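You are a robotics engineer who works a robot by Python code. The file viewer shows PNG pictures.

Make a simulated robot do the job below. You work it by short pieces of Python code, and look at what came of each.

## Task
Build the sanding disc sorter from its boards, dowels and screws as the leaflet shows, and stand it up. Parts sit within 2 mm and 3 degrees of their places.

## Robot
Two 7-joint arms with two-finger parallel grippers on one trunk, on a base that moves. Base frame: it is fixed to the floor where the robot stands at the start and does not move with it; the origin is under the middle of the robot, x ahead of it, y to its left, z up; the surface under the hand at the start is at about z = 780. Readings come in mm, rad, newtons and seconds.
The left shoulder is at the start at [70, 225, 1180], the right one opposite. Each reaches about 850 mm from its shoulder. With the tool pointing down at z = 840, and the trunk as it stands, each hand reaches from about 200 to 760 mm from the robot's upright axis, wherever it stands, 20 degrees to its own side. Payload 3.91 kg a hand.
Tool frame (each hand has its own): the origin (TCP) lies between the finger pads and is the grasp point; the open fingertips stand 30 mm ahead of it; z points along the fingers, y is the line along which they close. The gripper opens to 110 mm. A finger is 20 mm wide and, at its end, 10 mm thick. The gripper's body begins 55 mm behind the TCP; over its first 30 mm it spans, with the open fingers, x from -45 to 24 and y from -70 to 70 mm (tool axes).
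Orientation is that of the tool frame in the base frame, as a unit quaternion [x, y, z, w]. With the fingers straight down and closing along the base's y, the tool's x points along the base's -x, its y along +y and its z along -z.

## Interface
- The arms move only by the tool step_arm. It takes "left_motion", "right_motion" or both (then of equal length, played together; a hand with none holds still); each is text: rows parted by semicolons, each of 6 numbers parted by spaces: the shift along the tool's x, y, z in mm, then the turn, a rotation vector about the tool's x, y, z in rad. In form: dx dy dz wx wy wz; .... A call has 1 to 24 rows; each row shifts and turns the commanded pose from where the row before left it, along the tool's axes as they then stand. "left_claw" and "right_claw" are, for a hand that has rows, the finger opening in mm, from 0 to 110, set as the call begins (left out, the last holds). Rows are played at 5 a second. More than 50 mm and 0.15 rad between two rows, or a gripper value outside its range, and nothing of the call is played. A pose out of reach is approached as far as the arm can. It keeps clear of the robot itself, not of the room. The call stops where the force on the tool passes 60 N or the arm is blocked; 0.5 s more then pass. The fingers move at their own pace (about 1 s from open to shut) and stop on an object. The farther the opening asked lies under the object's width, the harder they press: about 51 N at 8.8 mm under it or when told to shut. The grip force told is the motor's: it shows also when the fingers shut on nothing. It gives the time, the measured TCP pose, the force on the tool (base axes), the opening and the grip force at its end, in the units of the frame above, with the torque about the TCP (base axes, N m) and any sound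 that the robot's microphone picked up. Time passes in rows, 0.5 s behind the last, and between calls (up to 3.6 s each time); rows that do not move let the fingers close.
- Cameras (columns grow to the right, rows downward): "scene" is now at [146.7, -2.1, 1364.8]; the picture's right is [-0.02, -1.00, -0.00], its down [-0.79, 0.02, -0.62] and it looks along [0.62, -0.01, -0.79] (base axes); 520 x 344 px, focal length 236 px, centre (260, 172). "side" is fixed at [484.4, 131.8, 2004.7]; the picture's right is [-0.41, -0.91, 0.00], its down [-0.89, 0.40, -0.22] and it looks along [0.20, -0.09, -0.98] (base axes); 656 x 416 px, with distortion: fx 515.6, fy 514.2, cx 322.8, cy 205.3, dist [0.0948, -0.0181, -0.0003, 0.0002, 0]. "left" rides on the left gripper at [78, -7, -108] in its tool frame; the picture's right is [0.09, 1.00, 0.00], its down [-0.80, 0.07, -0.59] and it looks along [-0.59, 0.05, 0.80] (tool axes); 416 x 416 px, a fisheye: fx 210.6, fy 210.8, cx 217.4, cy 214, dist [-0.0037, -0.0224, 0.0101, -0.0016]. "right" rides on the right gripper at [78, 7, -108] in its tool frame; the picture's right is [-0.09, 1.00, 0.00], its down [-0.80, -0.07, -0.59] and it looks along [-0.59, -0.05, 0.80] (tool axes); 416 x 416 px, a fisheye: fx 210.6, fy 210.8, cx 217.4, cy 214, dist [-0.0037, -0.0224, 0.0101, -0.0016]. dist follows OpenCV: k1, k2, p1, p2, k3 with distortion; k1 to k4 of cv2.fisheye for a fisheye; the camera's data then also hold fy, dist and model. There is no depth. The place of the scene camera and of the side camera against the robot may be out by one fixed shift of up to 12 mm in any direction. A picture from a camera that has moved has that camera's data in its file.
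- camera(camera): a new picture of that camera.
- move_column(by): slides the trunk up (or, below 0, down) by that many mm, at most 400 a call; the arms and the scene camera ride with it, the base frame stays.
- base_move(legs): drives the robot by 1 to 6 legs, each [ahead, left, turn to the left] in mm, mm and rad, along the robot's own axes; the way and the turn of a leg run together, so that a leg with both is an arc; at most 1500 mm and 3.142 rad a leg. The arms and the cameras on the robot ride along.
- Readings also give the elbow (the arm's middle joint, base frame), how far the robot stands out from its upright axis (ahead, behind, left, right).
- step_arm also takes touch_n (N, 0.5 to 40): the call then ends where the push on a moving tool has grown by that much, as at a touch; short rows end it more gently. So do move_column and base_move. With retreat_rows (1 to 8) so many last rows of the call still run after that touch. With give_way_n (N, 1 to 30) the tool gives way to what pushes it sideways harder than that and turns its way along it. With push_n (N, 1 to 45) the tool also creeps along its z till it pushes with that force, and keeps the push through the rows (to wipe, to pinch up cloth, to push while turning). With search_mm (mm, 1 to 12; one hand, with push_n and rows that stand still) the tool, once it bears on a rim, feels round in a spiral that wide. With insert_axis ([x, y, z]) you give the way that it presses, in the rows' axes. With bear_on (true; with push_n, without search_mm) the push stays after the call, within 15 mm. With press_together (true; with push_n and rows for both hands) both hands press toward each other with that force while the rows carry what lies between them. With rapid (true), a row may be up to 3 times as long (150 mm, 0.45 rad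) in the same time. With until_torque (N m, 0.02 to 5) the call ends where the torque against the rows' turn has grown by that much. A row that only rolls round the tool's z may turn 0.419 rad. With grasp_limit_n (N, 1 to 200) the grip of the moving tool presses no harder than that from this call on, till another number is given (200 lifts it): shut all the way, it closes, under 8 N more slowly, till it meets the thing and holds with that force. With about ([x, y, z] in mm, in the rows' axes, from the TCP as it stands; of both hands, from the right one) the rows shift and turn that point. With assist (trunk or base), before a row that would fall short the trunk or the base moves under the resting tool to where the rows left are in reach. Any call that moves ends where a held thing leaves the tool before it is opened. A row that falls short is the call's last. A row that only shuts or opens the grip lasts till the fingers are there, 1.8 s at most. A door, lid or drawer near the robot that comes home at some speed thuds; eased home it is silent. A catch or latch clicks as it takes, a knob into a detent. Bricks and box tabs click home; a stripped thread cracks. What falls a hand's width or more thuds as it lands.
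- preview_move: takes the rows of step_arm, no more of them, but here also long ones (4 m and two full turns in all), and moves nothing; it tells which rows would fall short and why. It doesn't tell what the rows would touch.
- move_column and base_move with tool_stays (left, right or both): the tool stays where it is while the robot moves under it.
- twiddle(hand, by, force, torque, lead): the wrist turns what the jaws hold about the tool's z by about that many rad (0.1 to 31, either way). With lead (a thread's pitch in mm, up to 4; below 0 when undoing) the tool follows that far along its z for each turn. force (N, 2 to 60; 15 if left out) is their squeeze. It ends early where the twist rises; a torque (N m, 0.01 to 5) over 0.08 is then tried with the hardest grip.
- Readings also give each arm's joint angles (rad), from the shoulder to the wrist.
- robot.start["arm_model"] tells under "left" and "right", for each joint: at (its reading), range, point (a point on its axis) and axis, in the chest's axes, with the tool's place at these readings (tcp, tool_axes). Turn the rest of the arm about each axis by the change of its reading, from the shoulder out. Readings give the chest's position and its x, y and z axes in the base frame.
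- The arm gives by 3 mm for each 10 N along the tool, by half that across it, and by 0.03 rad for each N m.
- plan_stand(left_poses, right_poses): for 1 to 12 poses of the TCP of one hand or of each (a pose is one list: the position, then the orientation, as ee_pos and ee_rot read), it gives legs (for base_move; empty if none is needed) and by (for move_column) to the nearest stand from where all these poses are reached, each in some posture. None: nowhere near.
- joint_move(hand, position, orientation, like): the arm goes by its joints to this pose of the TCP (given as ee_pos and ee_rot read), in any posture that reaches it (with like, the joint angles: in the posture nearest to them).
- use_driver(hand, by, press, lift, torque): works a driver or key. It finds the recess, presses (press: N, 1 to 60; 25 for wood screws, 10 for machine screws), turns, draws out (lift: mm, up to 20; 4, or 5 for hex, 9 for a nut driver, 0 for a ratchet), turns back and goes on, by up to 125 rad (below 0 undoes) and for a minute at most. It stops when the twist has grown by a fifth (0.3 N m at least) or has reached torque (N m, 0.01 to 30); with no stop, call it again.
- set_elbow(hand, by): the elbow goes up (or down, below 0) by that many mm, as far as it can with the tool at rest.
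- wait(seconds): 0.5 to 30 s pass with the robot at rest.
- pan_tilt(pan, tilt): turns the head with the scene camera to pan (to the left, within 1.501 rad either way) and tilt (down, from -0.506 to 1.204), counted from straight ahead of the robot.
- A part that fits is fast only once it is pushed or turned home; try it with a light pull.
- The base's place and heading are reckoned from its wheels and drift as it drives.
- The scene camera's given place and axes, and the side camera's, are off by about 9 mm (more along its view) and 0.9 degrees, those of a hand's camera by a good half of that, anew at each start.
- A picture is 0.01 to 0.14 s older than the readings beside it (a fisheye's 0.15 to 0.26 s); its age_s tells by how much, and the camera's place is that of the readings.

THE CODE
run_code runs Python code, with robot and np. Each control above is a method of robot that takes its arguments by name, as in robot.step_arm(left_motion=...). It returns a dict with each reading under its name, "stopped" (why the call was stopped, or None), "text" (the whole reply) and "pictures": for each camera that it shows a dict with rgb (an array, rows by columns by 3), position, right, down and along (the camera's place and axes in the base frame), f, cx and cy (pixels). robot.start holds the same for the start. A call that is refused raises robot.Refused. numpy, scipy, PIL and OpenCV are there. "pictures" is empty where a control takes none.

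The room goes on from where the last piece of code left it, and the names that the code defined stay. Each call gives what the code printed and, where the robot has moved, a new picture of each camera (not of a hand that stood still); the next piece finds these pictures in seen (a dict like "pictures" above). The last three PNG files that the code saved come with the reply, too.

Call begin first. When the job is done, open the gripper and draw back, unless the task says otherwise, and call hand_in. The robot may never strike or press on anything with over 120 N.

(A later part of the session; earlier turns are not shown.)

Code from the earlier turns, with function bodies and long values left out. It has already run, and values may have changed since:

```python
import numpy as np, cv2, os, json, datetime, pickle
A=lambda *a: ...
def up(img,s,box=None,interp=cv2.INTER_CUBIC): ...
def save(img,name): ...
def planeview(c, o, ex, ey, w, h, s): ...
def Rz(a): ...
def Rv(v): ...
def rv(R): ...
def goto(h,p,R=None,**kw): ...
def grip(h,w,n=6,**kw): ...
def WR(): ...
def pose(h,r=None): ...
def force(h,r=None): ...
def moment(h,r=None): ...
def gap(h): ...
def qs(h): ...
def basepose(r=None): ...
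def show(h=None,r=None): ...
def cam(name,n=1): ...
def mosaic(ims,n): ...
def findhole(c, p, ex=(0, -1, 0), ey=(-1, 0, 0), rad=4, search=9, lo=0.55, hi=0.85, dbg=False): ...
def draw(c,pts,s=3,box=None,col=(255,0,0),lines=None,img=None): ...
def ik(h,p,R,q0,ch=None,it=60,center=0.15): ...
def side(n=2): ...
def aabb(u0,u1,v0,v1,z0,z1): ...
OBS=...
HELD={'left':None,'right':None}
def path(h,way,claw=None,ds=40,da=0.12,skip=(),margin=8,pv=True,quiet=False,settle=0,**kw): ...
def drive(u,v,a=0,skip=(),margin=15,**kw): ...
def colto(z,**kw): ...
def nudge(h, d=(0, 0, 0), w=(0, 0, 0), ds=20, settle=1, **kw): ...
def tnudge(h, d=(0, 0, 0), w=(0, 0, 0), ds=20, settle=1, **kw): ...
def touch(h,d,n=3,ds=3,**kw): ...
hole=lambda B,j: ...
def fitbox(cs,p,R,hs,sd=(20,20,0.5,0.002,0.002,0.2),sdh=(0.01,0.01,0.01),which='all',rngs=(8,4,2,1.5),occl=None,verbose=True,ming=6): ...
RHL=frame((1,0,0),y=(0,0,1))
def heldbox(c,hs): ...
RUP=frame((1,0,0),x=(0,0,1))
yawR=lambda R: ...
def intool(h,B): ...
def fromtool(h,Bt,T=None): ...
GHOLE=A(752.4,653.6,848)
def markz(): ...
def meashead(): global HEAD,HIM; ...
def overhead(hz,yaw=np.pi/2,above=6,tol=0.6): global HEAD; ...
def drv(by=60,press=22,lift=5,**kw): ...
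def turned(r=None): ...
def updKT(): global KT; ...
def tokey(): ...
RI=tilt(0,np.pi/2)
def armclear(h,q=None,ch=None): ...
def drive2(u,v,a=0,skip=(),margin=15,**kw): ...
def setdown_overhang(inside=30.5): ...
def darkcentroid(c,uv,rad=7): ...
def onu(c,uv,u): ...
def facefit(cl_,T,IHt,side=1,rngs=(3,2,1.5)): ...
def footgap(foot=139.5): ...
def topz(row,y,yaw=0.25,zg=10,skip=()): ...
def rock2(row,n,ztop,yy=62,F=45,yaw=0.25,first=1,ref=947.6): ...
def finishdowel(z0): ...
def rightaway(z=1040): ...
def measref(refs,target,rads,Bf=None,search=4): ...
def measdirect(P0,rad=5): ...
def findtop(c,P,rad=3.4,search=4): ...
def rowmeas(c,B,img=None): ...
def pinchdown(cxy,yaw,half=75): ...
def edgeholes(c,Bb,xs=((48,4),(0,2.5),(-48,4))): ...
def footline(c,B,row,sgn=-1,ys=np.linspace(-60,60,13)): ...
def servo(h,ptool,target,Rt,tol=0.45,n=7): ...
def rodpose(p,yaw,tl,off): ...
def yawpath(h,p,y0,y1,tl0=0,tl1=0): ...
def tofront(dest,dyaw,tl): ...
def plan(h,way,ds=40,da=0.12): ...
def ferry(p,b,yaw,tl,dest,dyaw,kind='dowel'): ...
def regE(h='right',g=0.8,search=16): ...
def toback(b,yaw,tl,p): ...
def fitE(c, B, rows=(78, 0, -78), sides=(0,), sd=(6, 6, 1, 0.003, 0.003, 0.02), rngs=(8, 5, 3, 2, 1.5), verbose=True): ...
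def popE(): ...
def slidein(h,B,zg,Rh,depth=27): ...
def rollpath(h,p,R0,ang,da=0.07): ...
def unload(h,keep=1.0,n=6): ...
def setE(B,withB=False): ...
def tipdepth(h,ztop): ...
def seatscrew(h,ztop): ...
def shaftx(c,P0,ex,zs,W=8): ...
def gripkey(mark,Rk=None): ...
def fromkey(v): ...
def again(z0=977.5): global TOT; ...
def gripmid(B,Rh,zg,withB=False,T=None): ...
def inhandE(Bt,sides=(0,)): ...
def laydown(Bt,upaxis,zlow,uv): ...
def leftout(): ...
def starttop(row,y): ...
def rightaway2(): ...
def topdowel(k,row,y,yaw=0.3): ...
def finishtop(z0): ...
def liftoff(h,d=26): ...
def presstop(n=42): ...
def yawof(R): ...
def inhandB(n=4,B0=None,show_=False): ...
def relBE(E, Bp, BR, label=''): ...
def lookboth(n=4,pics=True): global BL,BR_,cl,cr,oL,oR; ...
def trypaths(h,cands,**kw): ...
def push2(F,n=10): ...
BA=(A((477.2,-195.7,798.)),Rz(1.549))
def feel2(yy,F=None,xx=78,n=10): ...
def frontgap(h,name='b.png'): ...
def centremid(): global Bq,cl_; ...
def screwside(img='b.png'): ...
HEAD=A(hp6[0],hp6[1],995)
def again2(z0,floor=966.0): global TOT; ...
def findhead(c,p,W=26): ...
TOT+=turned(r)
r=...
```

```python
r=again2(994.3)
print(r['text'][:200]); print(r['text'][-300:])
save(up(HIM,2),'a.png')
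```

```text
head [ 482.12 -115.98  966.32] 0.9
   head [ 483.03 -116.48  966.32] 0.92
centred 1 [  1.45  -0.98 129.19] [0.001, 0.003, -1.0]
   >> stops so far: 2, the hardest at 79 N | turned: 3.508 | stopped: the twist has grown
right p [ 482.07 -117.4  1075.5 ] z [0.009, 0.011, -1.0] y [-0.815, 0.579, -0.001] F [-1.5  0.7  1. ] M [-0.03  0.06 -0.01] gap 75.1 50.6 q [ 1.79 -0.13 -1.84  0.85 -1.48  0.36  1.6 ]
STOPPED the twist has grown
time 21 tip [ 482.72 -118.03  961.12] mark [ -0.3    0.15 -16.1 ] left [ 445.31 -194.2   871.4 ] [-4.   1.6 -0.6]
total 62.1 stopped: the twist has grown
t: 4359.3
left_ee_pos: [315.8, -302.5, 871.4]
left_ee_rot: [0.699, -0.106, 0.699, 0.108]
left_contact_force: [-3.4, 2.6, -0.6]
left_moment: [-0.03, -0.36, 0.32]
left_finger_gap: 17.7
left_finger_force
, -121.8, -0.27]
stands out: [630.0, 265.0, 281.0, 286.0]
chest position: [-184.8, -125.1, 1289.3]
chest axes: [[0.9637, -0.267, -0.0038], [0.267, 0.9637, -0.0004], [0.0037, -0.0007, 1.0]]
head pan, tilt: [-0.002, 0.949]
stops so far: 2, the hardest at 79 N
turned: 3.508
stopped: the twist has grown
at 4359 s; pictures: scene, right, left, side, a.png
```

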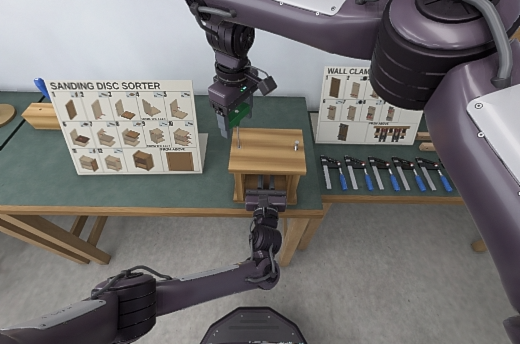

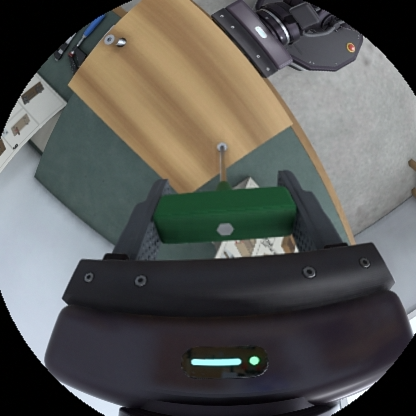

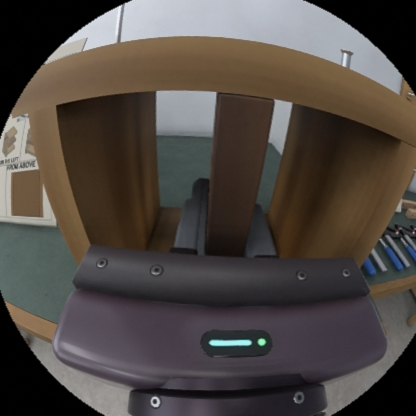

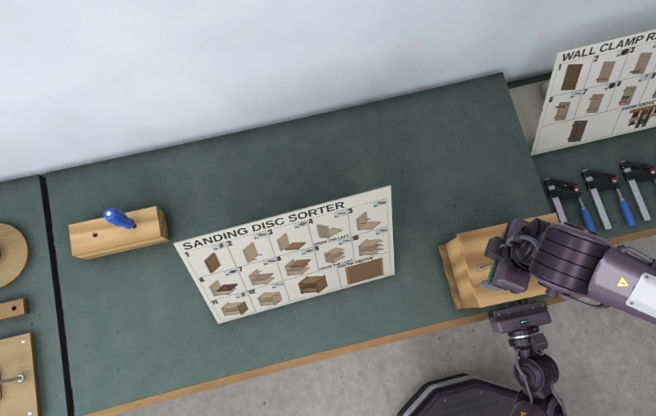

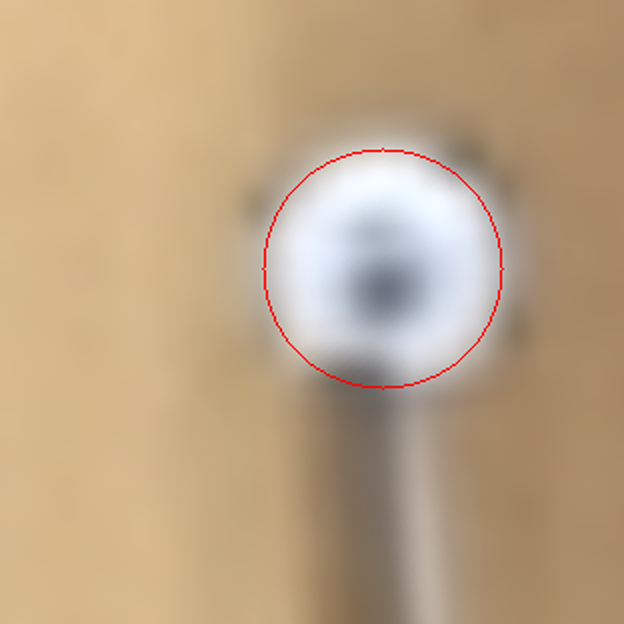

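```python
t=touch('right',(0,0,14),n=10,ds=2); print(t,force('right').round(1),markz())
nudge('right',(0,0,45))
updKT()
cl_=cam('left',3); Bq=fitE(cl_,BA,sides=(0,1),sd=(6,6,1,0.003,0.003,0.03),rngs=(8,5,3,2,1.5))
BO=(A(Bq[0][0],Bq[0][1],966),Rz(yawR(Bq[1]))); hp1=hole(BO,1); print(hole(BO,6),hp1)
y0_=np.arctan2(-pose('right')[1][1,0],-pose('right')[1][0,0]); print(y0_)
r=path('right',[(A(482,-135,1140),RI),(A(hp1[0],hp1[1]+10,1140),RI)])
HEAD=A(hp1[0],hp1[1],994.3)
overhead(994.3)
save(mosaic([screwside(),cv2.resize(HIM,(600,600))[:,60:540]],2),'a.png'); show('right'); print(HEAD)
```

```text
False [-0.3  0.5 -0.4] [ -0.3    0.23 -16.18]
E [ 480.54 -194.62  797.07] turn [-0.0052, -0.0032, 0.002] n 131 med 0.19 inl 0.92
[ 482.09 -116.64  966.  ] [ 479.   -272.61  966.  ]
0.9553316731517817
   head [ 479.08 -272.28  994.3 ] 0.93
centred 0 [  1.61  -0.39 129.75] [-0.001, 0.001, -1.0]
right p [ 478.36 -269.8  1115.4 ] z [-0.0, 0.003, -1.0] y [-1.0, -0.004, 0.0] F [ 0.3 -0.5 -0.9] M [-0.02 -0.02  0.01] gap 75.1 49.6 q [ 2.18  0.23 -2.29  1.39 -1.13  0.68  1.1 ]
[ 479.12 -271.26  995.29]
at 4367 s; pictures: scene, right, left, side, a.png
```

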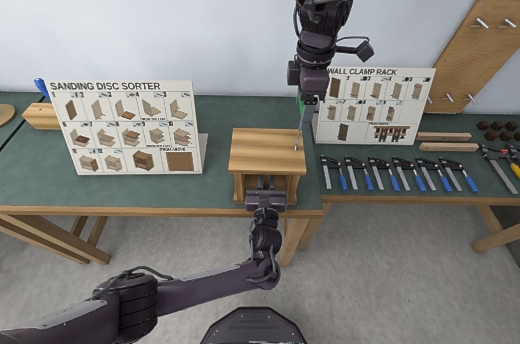

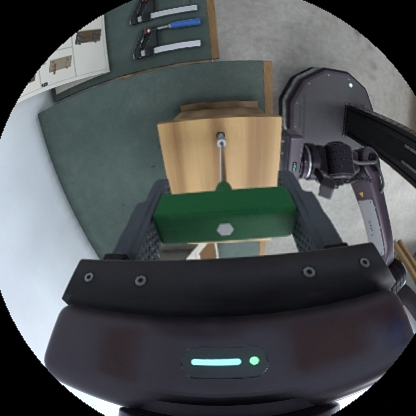

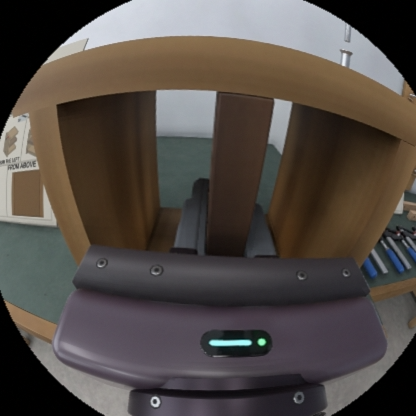

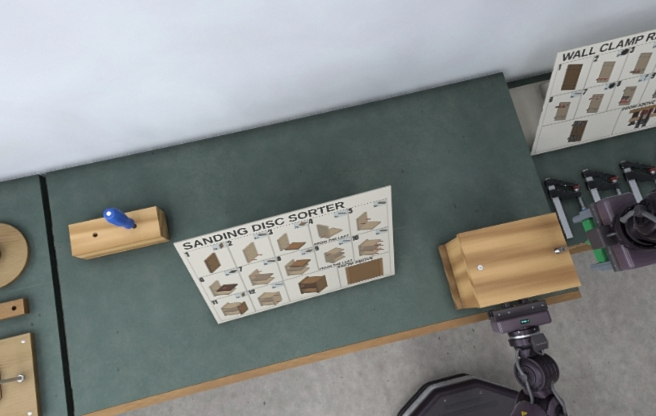

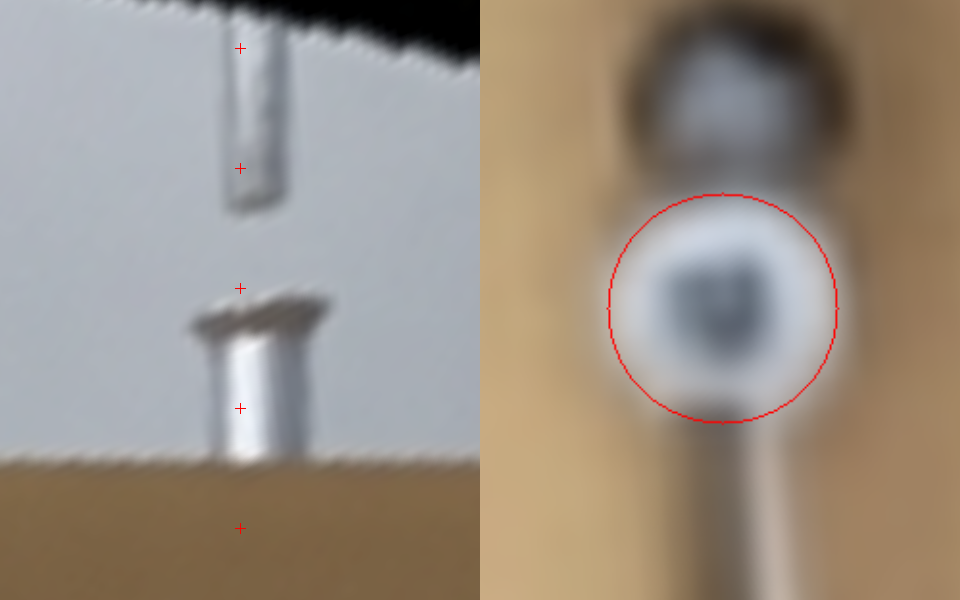

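```python
nudge('right',(0,0,-2))
r=drv(); TOT=turned(r); print('total',TOT,r['stopped']); s1=screwside()
for i in range(2):
    if r['stopped']: break
    r=again2(994.3)
save(mosaic([s1,cv2.resize(HIM,(600,600))[:,60:540]],2),'a.png')
```

```text
>> stops so far: 2, the hardest at 79 N | turned: 12.601
right p [ 479.96 -274.64 1103.9 ] z [0.011, 0.013, -1.0] y [-0.266, 0.964, 0.01] F [ 0.2 -0.2 -1.2] M [0.   0.02 0.  ] gap 75.1 50.5 q [ 1.9   0.37 -1.85  1.31 -1.48  0.33  2.23]
time 60 tip [ 479.67 -274.36  989.78] mark [ -0.3    0.37 -15.73] left [ 445.61 -194.53  871.6 ] [-0.3  0.6  3.2]
total 12.601 None
   head [ 481.78 -272.51  988.28] 0.85
   head [ 479.95 -272.59  988.28] 0.87
   head [ 480.12 -272.93  988.28] 0.84
   head [ 479.95 -272.84  988.28] 0.87
centred 3 [  2.4   -0.34 127.84] [0.007, -0.002, -1.0]
   >> stops so far: 2, the hardest at 79 N | turned: 13.09
right p [ 479.55 -273.93 1099.1 ] z [0.014, 0.003, -1.0] y [-0.104, 0.995, 0.001] F [-0.4  0.4 -0.5] M [ 0.01  0.   -0.04] gap 75.1 51.0 q [ 1.9   0.36 -1.85  1.3  -1.48  0.33  2.39]
time 56 tip [ 479.41 -274.61  984.7 ] mark [ -0.3    0.3  -15.47] left [ 446.85 -194.48  871.9 ] [-1.1  2.   2.8]
total 25.7 stopped: None
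   head [ 480.78 -272.9   982.03] 0.9
   head [ 481.03 -272.32  982.03] 0.82
centred 1 [  1.48  -1.03 128.86] [-0.004, 0.002, -1.0]
   >> stops so far: 2, the hardest at 79 N | turned: 12.898
right p [ 480.75 -275.56 1092.3 ] z [0.011, 0.005, -1.0] y [-0.148, 0.989, 0.003] F [-0.1 -0.5 -0.3] M [ 0.01 -0.03 -0.01] gap 75.1 50.4 q [ 1.88  0.36 -1.85  1.29 -1.48  0.31  2.34]
time 52 tip [ 480.38 -276.1   977.49] mark [ -0.3    0.39 -15.35] left [ 447.04 -194.43  871.9 ] [ 1.1  1.7 -0.1]
total 38.6 stopped: None
at 4552 s; pictures: scene, right, left, side, a.png
```

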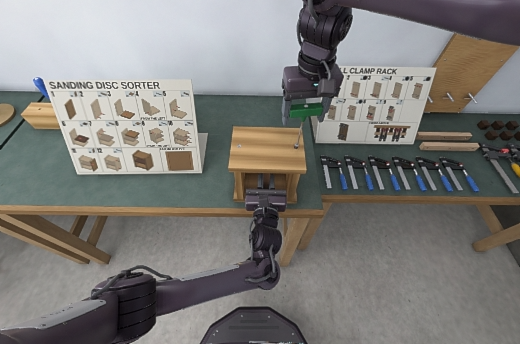

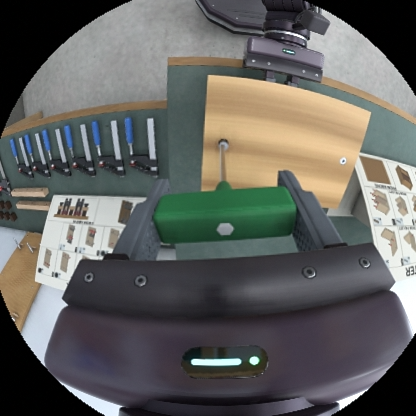

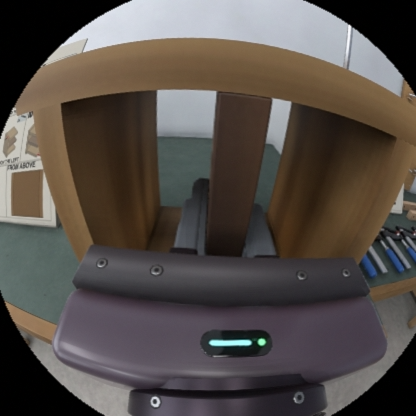

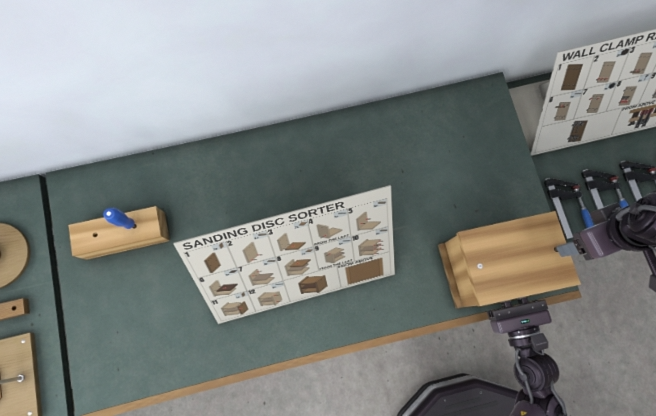

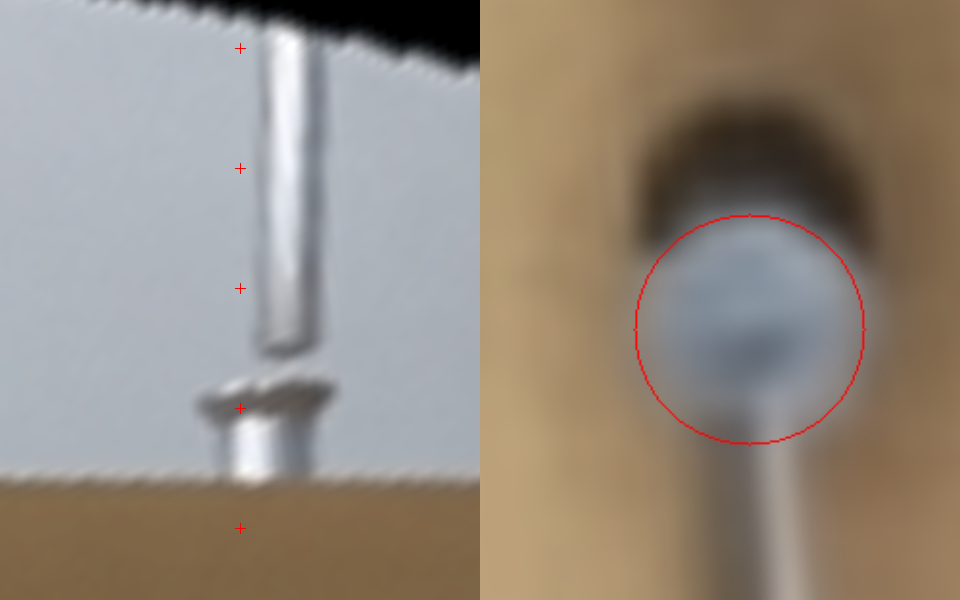

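```python
for i in range(3):
    r=again2(994.3)
    if r['stopped']: break
print(r['text'][-120:])
save(up(HIM,2),'a.png')
```

```text
head [ 483.03 -274.19  975.88] 0.89
   head [ 481.94 -272.61  975.88] 0.88
centred 1 [  1.53  -0.63 130.03] [-0.002, -0.002, -1.0]
   >> stops so far: 2, the hardest at 79 N | turned: 13.02
right p [ 481.09 -277.13 1086.4 ] z [0.011, 0.006, -1.0] y [-0.093, 0.996, 0.005] F [ 0.   0.2 -1.2] M [ 0.02  0.04 -0.04] gap 75.1 50.7 q [ 1.87  0.36 -1.84  1.29 -1.48  0.3   2.4 ]
time 53 tip [ 480.64 -277.38  971.64] mark [ -0.3    0.24 -15.34] left [ 447.07 -194.52  871.8 ] [0.7 2.8 0.5]
total 51.6 stopped: None
   head [ 482.7  -273.97  969.66] 0.83
   head [ 482.45 -271.22  969.66] 0.85
centred 1 [  1.99  -0.23 127.43] [0.002, 0.001, -1.0]
   >> stops so far: 2, the hardest at 79 N | turned: 11.013 | stopped: the twist has grown
right p [ 482.16 -274.32 1075.3 ] z [-0.002, 0.023, -1.0] y [-0.916, -0.401, -0.007] F [-1.   0.5 -0.3] M [ 0.03  0.02 -0.08] gap 75.1 50.7 q [ 1.84  0.36 -1.84  1.28 -1.47  0.3   0.49]
STOPPED the twist has grown
time 53 tip [ 483.34 -272.99  960.49] mark [ -0.3    0.1  -16.62] left [ 447.33 -194.34  871.7 ] [ 2.4  2.1 -1.2]
total 62.6 stopped: the twist has grown
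, 1.0]]
head pan, tilt: [-0.002, 0.949]
stops so far: 2, the hardest at 79 N
turned: 11.013
stopped: the twist has grown
at 4669 s; pictures: scene, right, side, a.png
```

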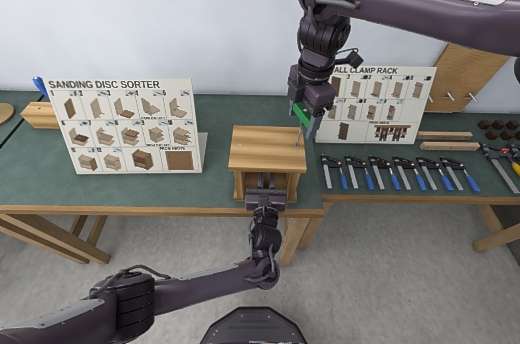

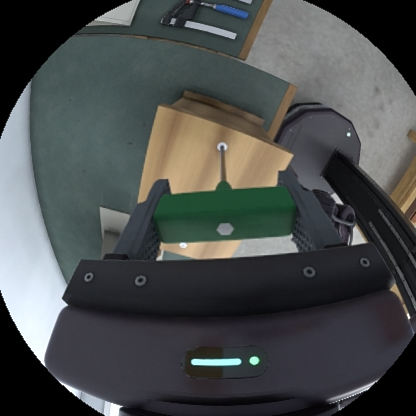

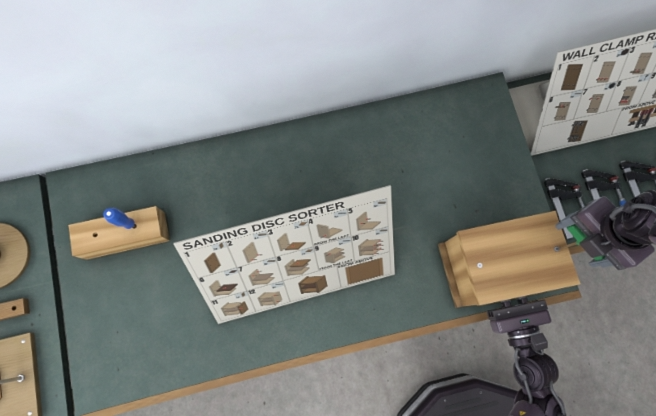

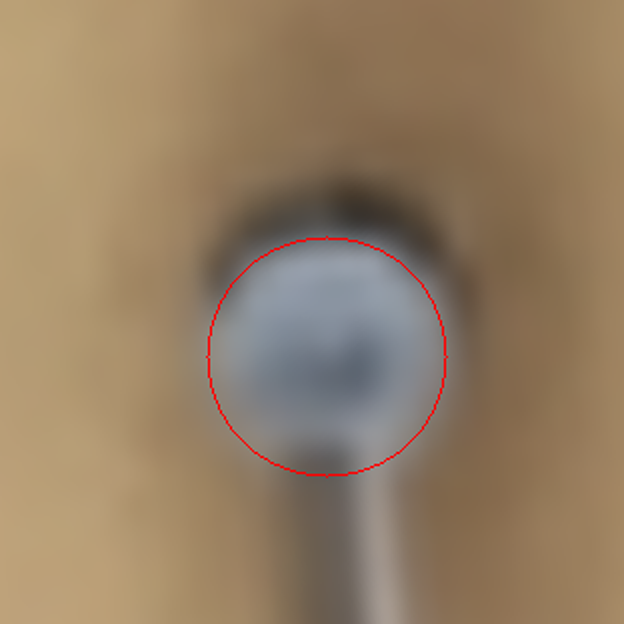

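```python
t=touch('right',(0,0,14),n=10,ds=2); print(t,force('right').round(1),markz())
nudge('right',(0,0,25)); updKT()
r=path('right',[(A(483,-255,1112),RI)],settle=2)
c=cam('right',4)
a1=planeview(c,A(483,-272.5,966),A(0,-1,0),A(-1,0,0),30,30,16)
r=path('right',[(A(483,-100,1112),RI)],settle=2)
c=cam('right',4)
a2=planeview(c,A(483,-116.5,966),A(0,-1,0),A(-1,0,0),30,30,16)
save(mosaic([a2,a1],2),'a.png')
s=side(5); save(up(s['rgb'],5,(170,175,405,330)),'b.png')
```

```text
False [-0.3  0.6 -0.3] [ -0.3    0.08 -16.69]
at 4676 s; pictures: scene, right, side, a.png, b.png
```

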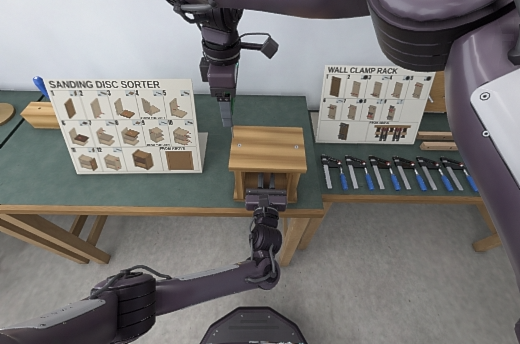

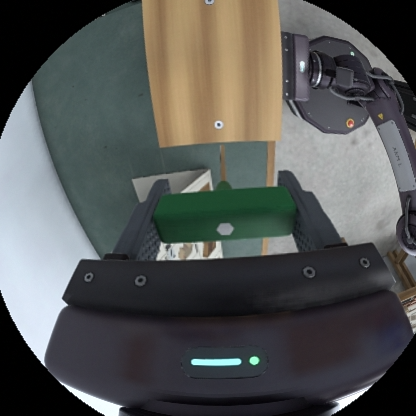

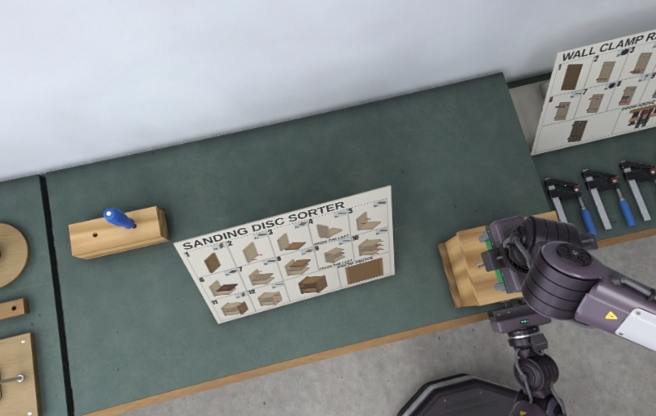

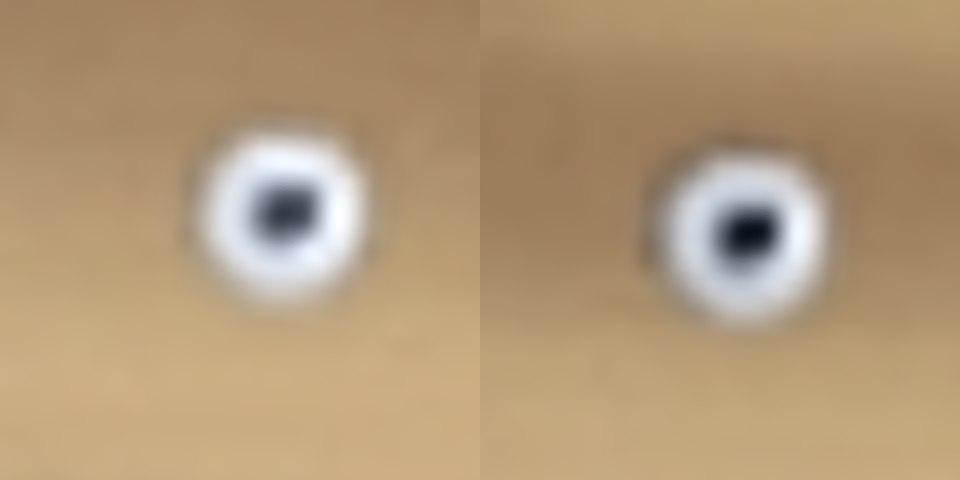

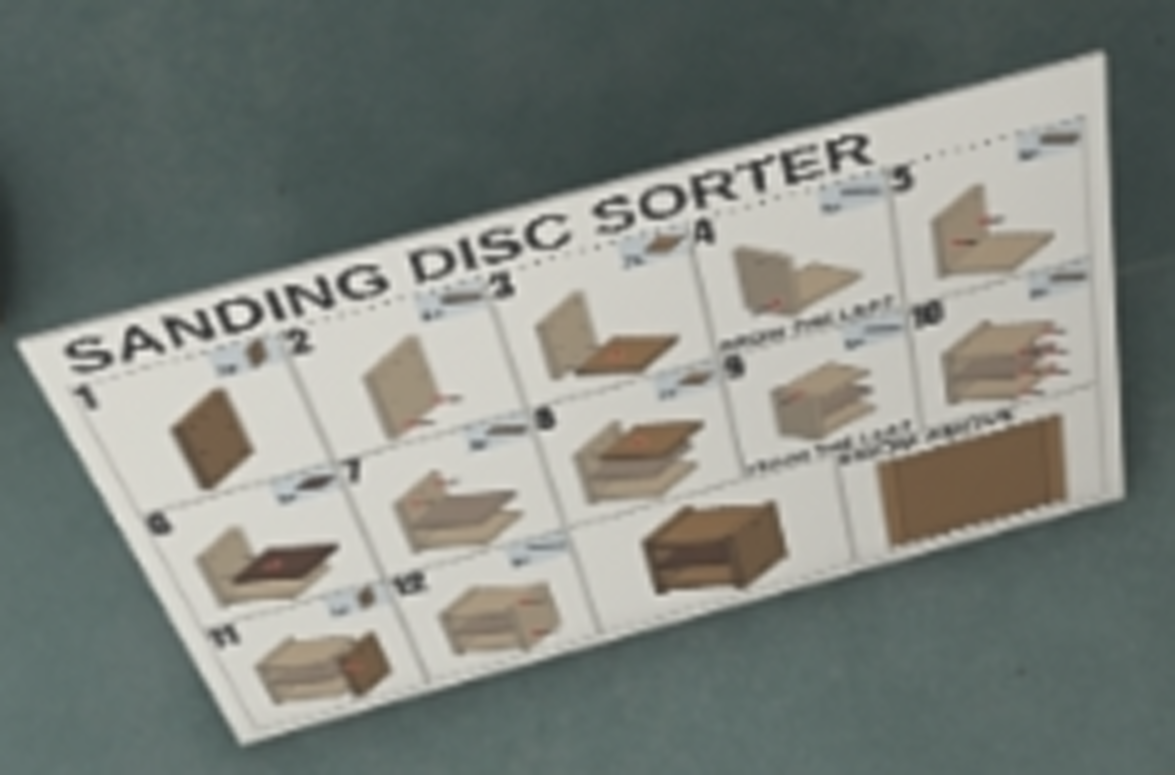

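```python
r=path('right',[(A(450,-200,1135),RI),(A(400,-340,1135),RI),(A(360,-420,1135),RI)])
grip('left',44,n=6)
r=drive(-185,-260,0,tool_stays='left')
r=colto(1275) if False else None
BA=(A(483,-194.5,798),BA[1])
e=centremid()
tnudge('left',(e[0]*0.9,e[1]*0.9,0),settle=2)
e=centremid()
t=touch('left',pose('left')[1][:,2]*(e[2]-27.5),n=4,ds=2); print(t)
e=centremid()
for p_,R_ in ((A(455,-196,873),RUP),(A(455,-196,945),RUP),(A(455,-196,945),Rv(A(-0.8,0,0))@RUP),(A(455,-196,945),RHL),(A(458,-196,880),RHL),(A(335,-196,880),RHL)):
    print([np.round(x,2).tolist() for x in ik('left',p_,R_,qs('left'))])
show()
```

```text
E [ 485.12 -194.64  798.1 ] turn [-0.0025, -0.0037, 0.0087] n 142 med 0.15 inl 0.85
centre in tool [ 0.4 -0.5 36.5] yaw err 0.0015
E [ 485.67 -194.78  798.06] turn [-0.0031, -0.0044, 0.0059] n 135 med 0.2 inl 0.89
centre in tool [ 0.4 -0.1 36.7] yaw err 0.0015
False
E [ 486.58 -194.98  798.15] turn [-0.0045, -0.0046, 0.0066] n 118 med 0.13 inl 0.92
centre in tool [-0.   0.4 30.2] yaw err 0.0008
[[0.6, 0.17, -1.52, 0.9, 1.06, -0.35, -2.22], 0.0, 0.41]
[[0.72, 0.33, -1.58, 1.24, 1.08, -0.54, -2.34], 0.0, 0.38]
[[0.44, 0.25, -1.12, 1.29, 0.91, -0.26, -1.82], 0.0, 0.55]
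[[0.32, 0.17, -0.91, 1.31, 0.8, -0.14, -1.2], 0.0, 0.57]
[[0.33, 0.07, -0.89, 1.03, 0.8, 0.05, -1.09], 0.0, 0.47]
[[0.05, 0.23, -1.01, 1.42, 0.98, 0.03, -1.22], 0.0, 0.49]
left p [ 456.42 -194.11  873.2 ] z [1.0, -0.016, -0.0] y [-0.016, -1.0, -0.001] F [ 0.6 -0.3  0.5] M [-0.01 -0.    0.02] gap 43.9 0.0 q [ 0.52  0.18 -1.35  0.95  1.   -0.22 -2.33]
right p [ 266.75 -519.42 1133.4 ] z [0.002, 0.006, -1.0] y [-1.0, 0.0, -0.002] F [-1.1  0.2 -0.6] M [-0.03 -0.02 -0.02] gap 75.1 51.0 q [ 2.42  0.88 -2.25  1.96 -1.39  0.47  0.96]
base [-180.225, -262.636, 0.014] chest z 1283.0 t 4685.8
at 4686 s; pictures: scene, right, left, side
```

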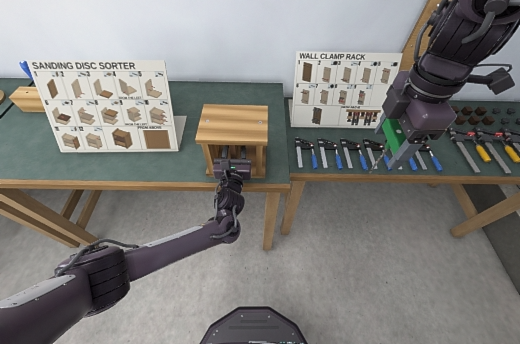

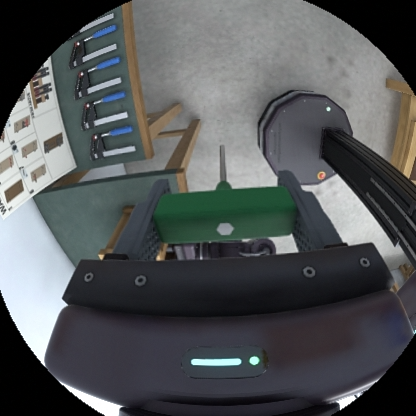

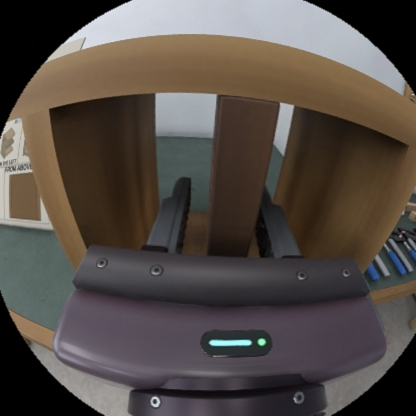

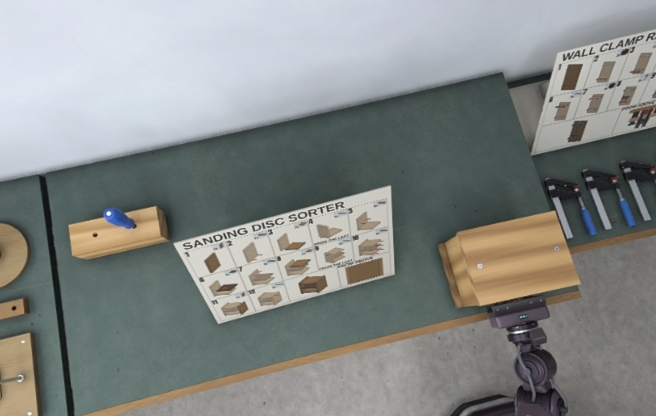

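```python
t=touch('left',pose('left')[1][:,2]*3,n=4,ds=1); e=centremid()
grip('left',0,n=7); print(gap('left'),force('left').round(1),moment('left').round(2))
Bt0=intool('left',Bq); popE()
nudge('left',(0,0,16),ds=3,settle=4); print(gap('left'),force('left').round(1),moment('left').round(2))
BAt=inhandE(Bt0,(0,1)); print(Bt0[0]); show('left')
```

```text
E [ 485.94 -195.65  797.03] turn [-0.005, -0.0042, 0.0073] n 110 med 0.15 inl 0.96
centre in tool [ 0.4  0.7 26.6] yaw err 0.0001
17.9 [-1.5 -1.3  0.2] [-0.24 -0.41 -0.33]
17.8 [  0.5  -0.9 -16.1] [ 0.    0.43 -0.02]
E [-74.7   -0.24  25.49] turn [0.0008, -0.0016, -0.0033] n 116 med 0.12 inl 0.93
[-74.63   0.66  26.28]
left p [ 459.87 -194.89  887.7 ] z [1.0, -0.016, -0.006] y [-0.016, -1.0, -0.001] F [  0.5  -0.9 -16.1] M [ 0.    0.43 -0.02] gap 17.8 51.0 q [ 0.53  0.22 -1.35  1.04  1.   -0.26 -2.37]
at 4692 s; pictures: scene, left, side
```

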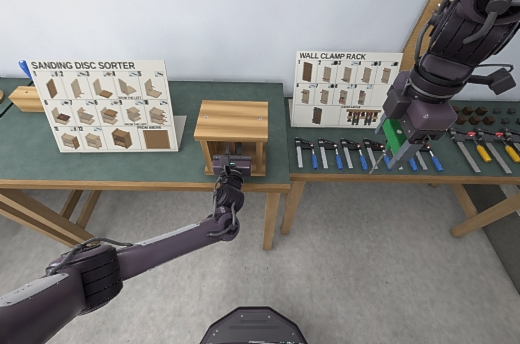

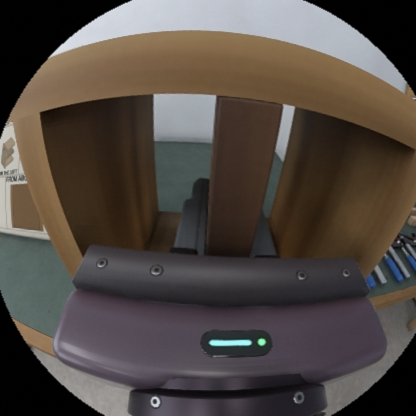

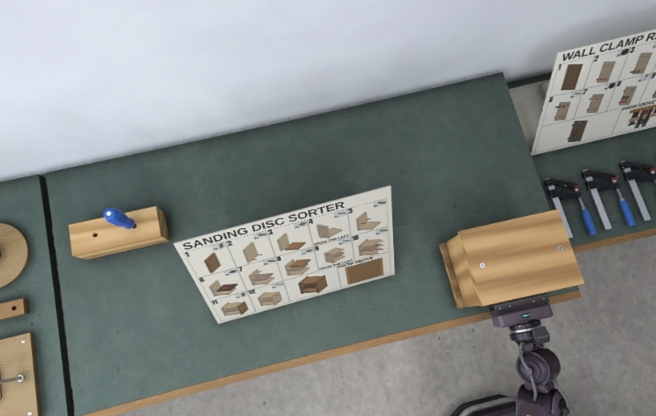

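```python
HELD['left']=heldbox((BAt[0][0]+75,0,BAt[0][2]),(93,100,75))
r=path('left',[(A(460,-196,945),RUP)],ds=12,skip=('held-table',))
r=rollpath('left',(460,-196,946),RUP,-np.pi/2,da=0.06)
BAt=inhandE(BAt,(0,1)); show('left')
Bw=fromtool('left',BAt); print(Bw[0],Bw[1].round(3))
```

```text
E [-74.76  -0.31  25.3 ] turn [0.0005, -0.0008, -0.0012] n 114 med 0.14 inl 0.99
left p [ 460.1  -196.38  946.3 ] z [1.0, -0.002, -0.001] y [0.001, -0.006, 1.0] F [  0.7  -0.6 -16.5] M [0.01 0.41 0.02] gap 17.8 51.2 q [ 0.32  0.18 -0.91  1.33  0.79 -0.14 -1.21]
[ 485.24 -271.2   945.52] [[-0.   -1.   -0.  ]
 [ 0.01 -0.    1.  ]
 [-1.    0.    0.01]]
at 4700 s; pictures: scene, left, side
```

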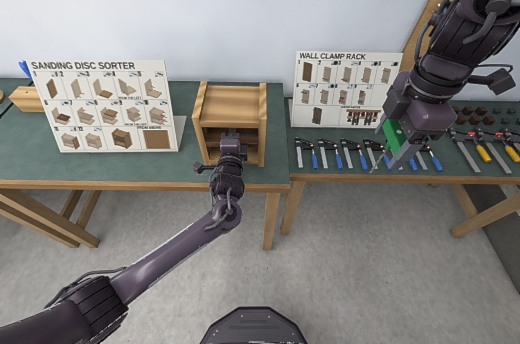

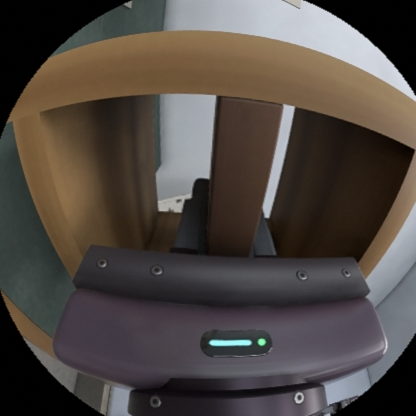

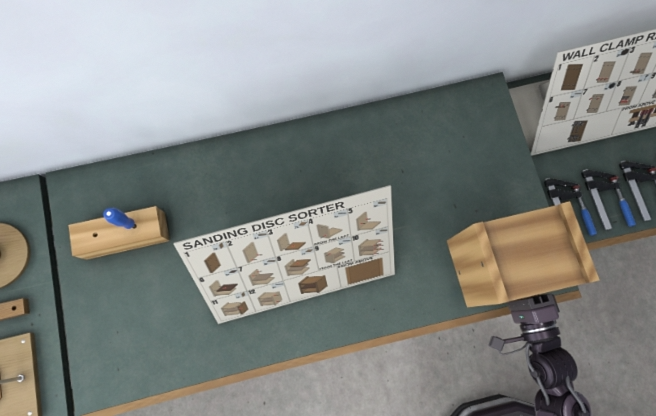

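```python
Bq=laydown(BAt,(-1,0,0),(100,0,75),(467,-196))
cl_=cam('left',4); BS=fitE(cl_,Bq,sides=(0,1),sd=(3,3,3,0.01,0.01,0.01),rngs=(5,3,2,1.5))
print(BS[0],BS[1].round(4).tolist())
save(draw(cl_,None,3,(40,0,416,280),lines=fitE.lines),'a.png'); show()
```

```text
True [ 468.66 -194.33  880.7 ] [ 1.  -1.7 -9.9] [0.06 0.54 0.02]
unloaded [ 467.51 -194.66  880.6 ] [-6.   1.2  5.7] [ 0.2   2.1  -0.39]
[ 492.42 -269.56  880.35]
E [ 489.06 -269.57  879.87] turn [-0.0016, -0.0003, -0.0008] n 237 med 0.12 inl 0.91
[ 489.06 -269.57  879.87] [[0.0003, -1.0, -0.0017], [0.0045, -0.0017, 1.0], [-1.0, -0.0004, 0.0045]]
left p [ 356.48 -194.01  875.9 ] z [1.0, -0.002, -0.003] y [0.003, 0.01, 1.0] F [ 0.1 -0.3 -0.1] M [0.02 0.02 0.  ] gap 43.8 0.1 q [ 0.09  0.21 -0.97  1.37  0.94  0.04 -1.19]
right p [ 267.66 -517.18 1134.  ] z [0.002, 0.006, -1.0] y [-1.0, 0.0, -0.002] F [-0.4  0.3 -0.6] M [-0.01 -0.    0.  ] gap 75.1 50.9 q [ 2.42  0.88 -2.25  1.96 -1.39  0.47  0.96]
base [-180.225, -262.636, 0.014] chest z 1283.5 t 4719.2
at 4719 s; pictures: scene, left, side, a.png
```

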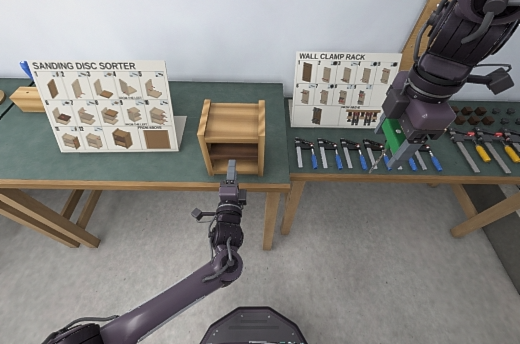

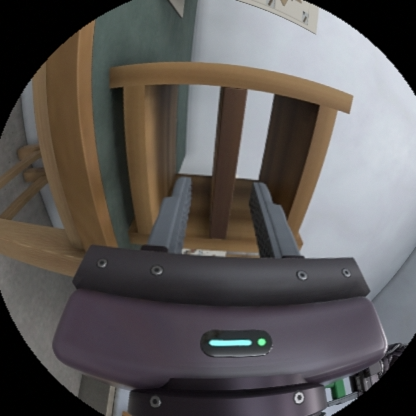

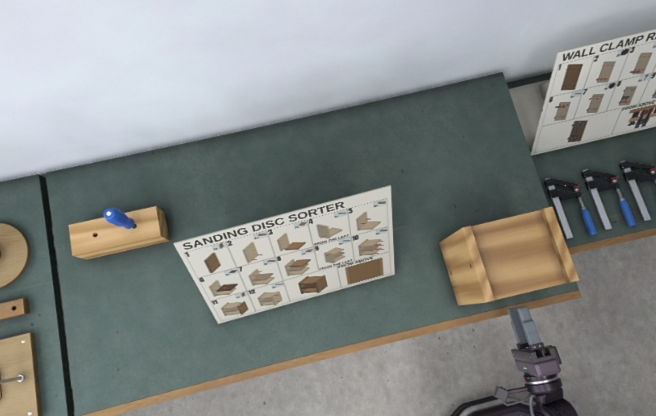

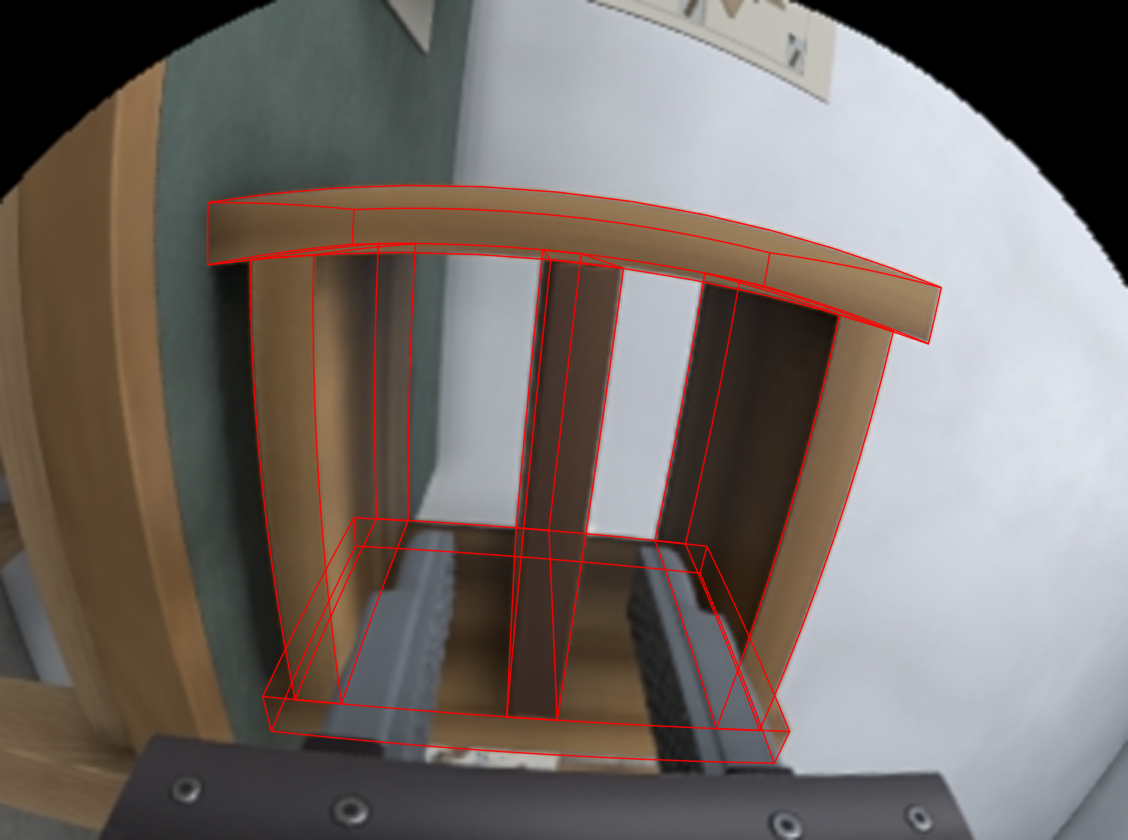

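```python
popE(); OBS['sorter']=aabb(414,564,-288,-101,780,980)
r=path('left',[(A(335,-196,880),RHL),(A(335,-196,860),Rv(A(0.8,0,0))@RHL),(A(345,-196,835),RUP)],settle=2,claw=100,margin=4)
c1=cam('left',6); BS=fitE(c1,BS,sides=(0,1),sd=(4,4,4,0.01,0.01,0.01),rngs=(6,4,3,2,1.5))
boxes=dict(sh1=(A(78,0,75),A(9,75,75)),sh2=(A(0,0,75),A(9,75,75)),sh3=(A(-78,0,75),A(9,75,75)),sideA=(A(0,0,-9),A(100,75,9)),sideB=(A(0,0,159),A(100,75,9)))
for k,(c0,hs) in boxes.items():
    oc=[(BS[0]+BS[1]@b0,BS[1],h0-0.3) for j,(b0,h0) in boxes.items() if j!=k]
    p_,R_,_=fitbox([c1],BS[0]+BS[1]@c0,BS[1],hs,sd=(2,2,2,0.02,0.02,0.02),rngs=(3,2,1.5),occl=oc,verbose=False)
    print(k,(BS[1].T@(p_-BS[0])-c0).round(2),np.degrees(rv(BS[1].T@R_)).round(2))
fr=BS[0]+BS[1]@A(0,75,75)
save(planeview(c1,fr,A(0,-1,0),A(0,0,-1),215,225,4.5),'a.png')
```

```text
E [ 491.33 -270.78  878.8 ] turn [-0.0022, -0.0014, 0.0047] n 344 med 0.18 inl 0.86
sh1 [-0.15  1.01  0.19] [0.23 0.07 0.17]
sh2 [  1.86 -12.57   3.71] [ 0.7  -0.09 -0.73]
sh3 [-0.3  -0.3   5.56] [ 1.5  -0.24 -0.13]
sideA [0.32 0.99 0.54] [ 0.07 -0.15  0.32]
sideB [ 0.45  0.26 -0.19] [-0.03  0.06  0.17]
at 4723 s; pictures: scene, left, side, a.png
```

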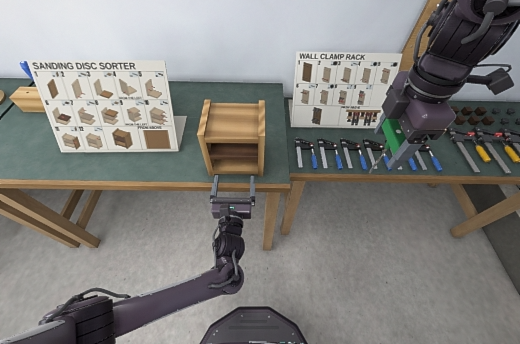

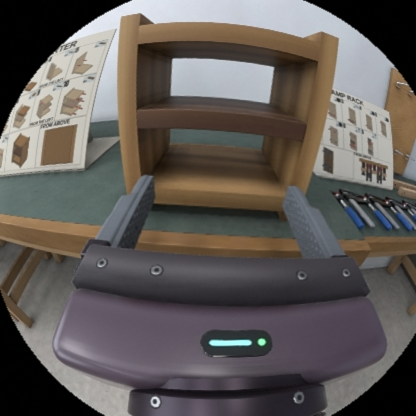

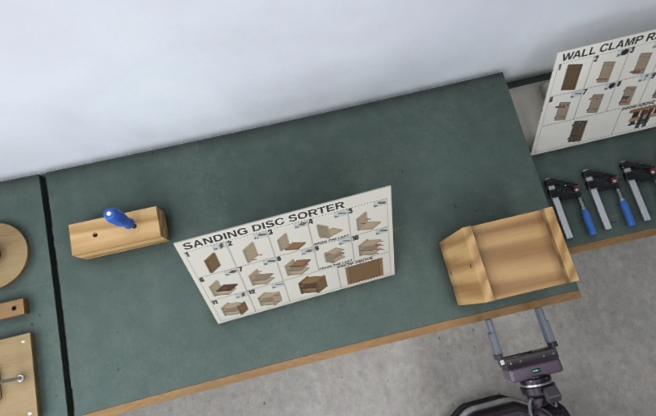

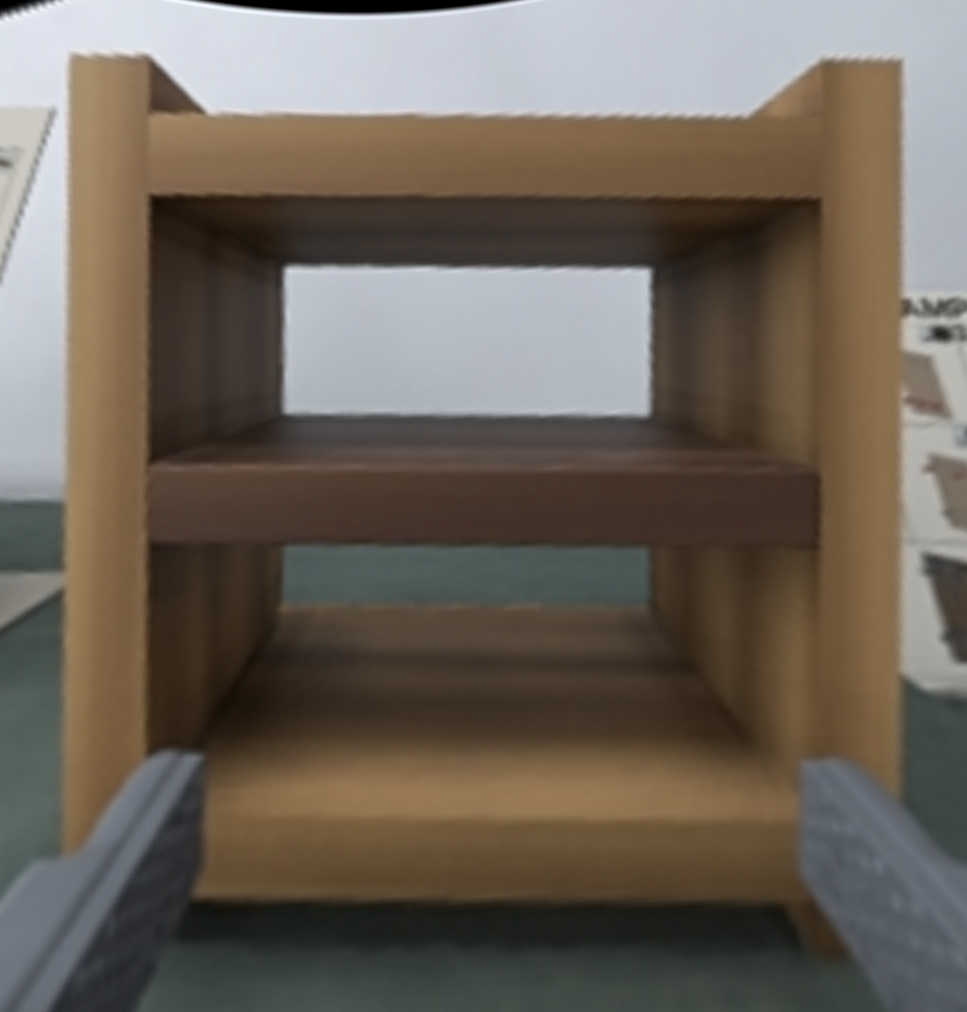

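```python
goto('left',A(330,-196,850),RUP,claw=30,margin=4)
leftout(); print(qs('left').round(2))
r=colto(1320)
r=drive(-130,-200,0)
b=basepose(); r=goto('right',A(b[0]+450,b[1]-200,1130),RI)
tokey()
r=path('right',[(A(560,640,1080),RI),(A(680,650,1045),RI)],settle=2)
c=cam('right',3); f=findhole(c,GHOLE,rad=4.8,search=22); print(f)
im=planeview(c,GHOLE,A(0,-1,0),A(-1,0,0),200,120,5); cv2.drawMarker(im,(500,300),(255,0,0),cv2.MARKER_CROSS,15,1); save(im,'a.png'); show()
```

```text
[ 0.77  1.68 -0.85  2.17 -1.01  0.32  1.61]
{'p': array([751.11, 656.94, 848.  ]), 'uv': array([171.48, 139.09]), 'r': np.float64(5.150249456629494), 'rough': np.float64(0.018376394207548552), 'col': array([210.25, 183.01, 142.91], dtype=float32)}
left p [ 410.19 1126.61 1079.  ] z [0.316, -0.395, -0.862] y [0.345, 0.895, -0.283] F [ 0.4 -0.2  0.5] M [ 0.01 -0.02 -0.02] gap 21.9 0.1 q [ 0.74  1.68 -0.82  2.17 -1.01  0.32  1.61]
right p [ 677.95  649.32 1044.7 ] z [0.0, 0.0, -1.0] y [-1.0, -0.003, 0.0] F [ 0.4 -0.5 -0.2] M [-0.02 -0.02 -0.05] gap 75.1 50.8 q [ 1.97  0.65 -2.2   1.59 -1.18  0.3   1.16]
base [107.087, 739.544, 0.262] chest z 1320.0 t 4751.5
at 4752 s; pictures: scene, right, left, side, a.png
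```

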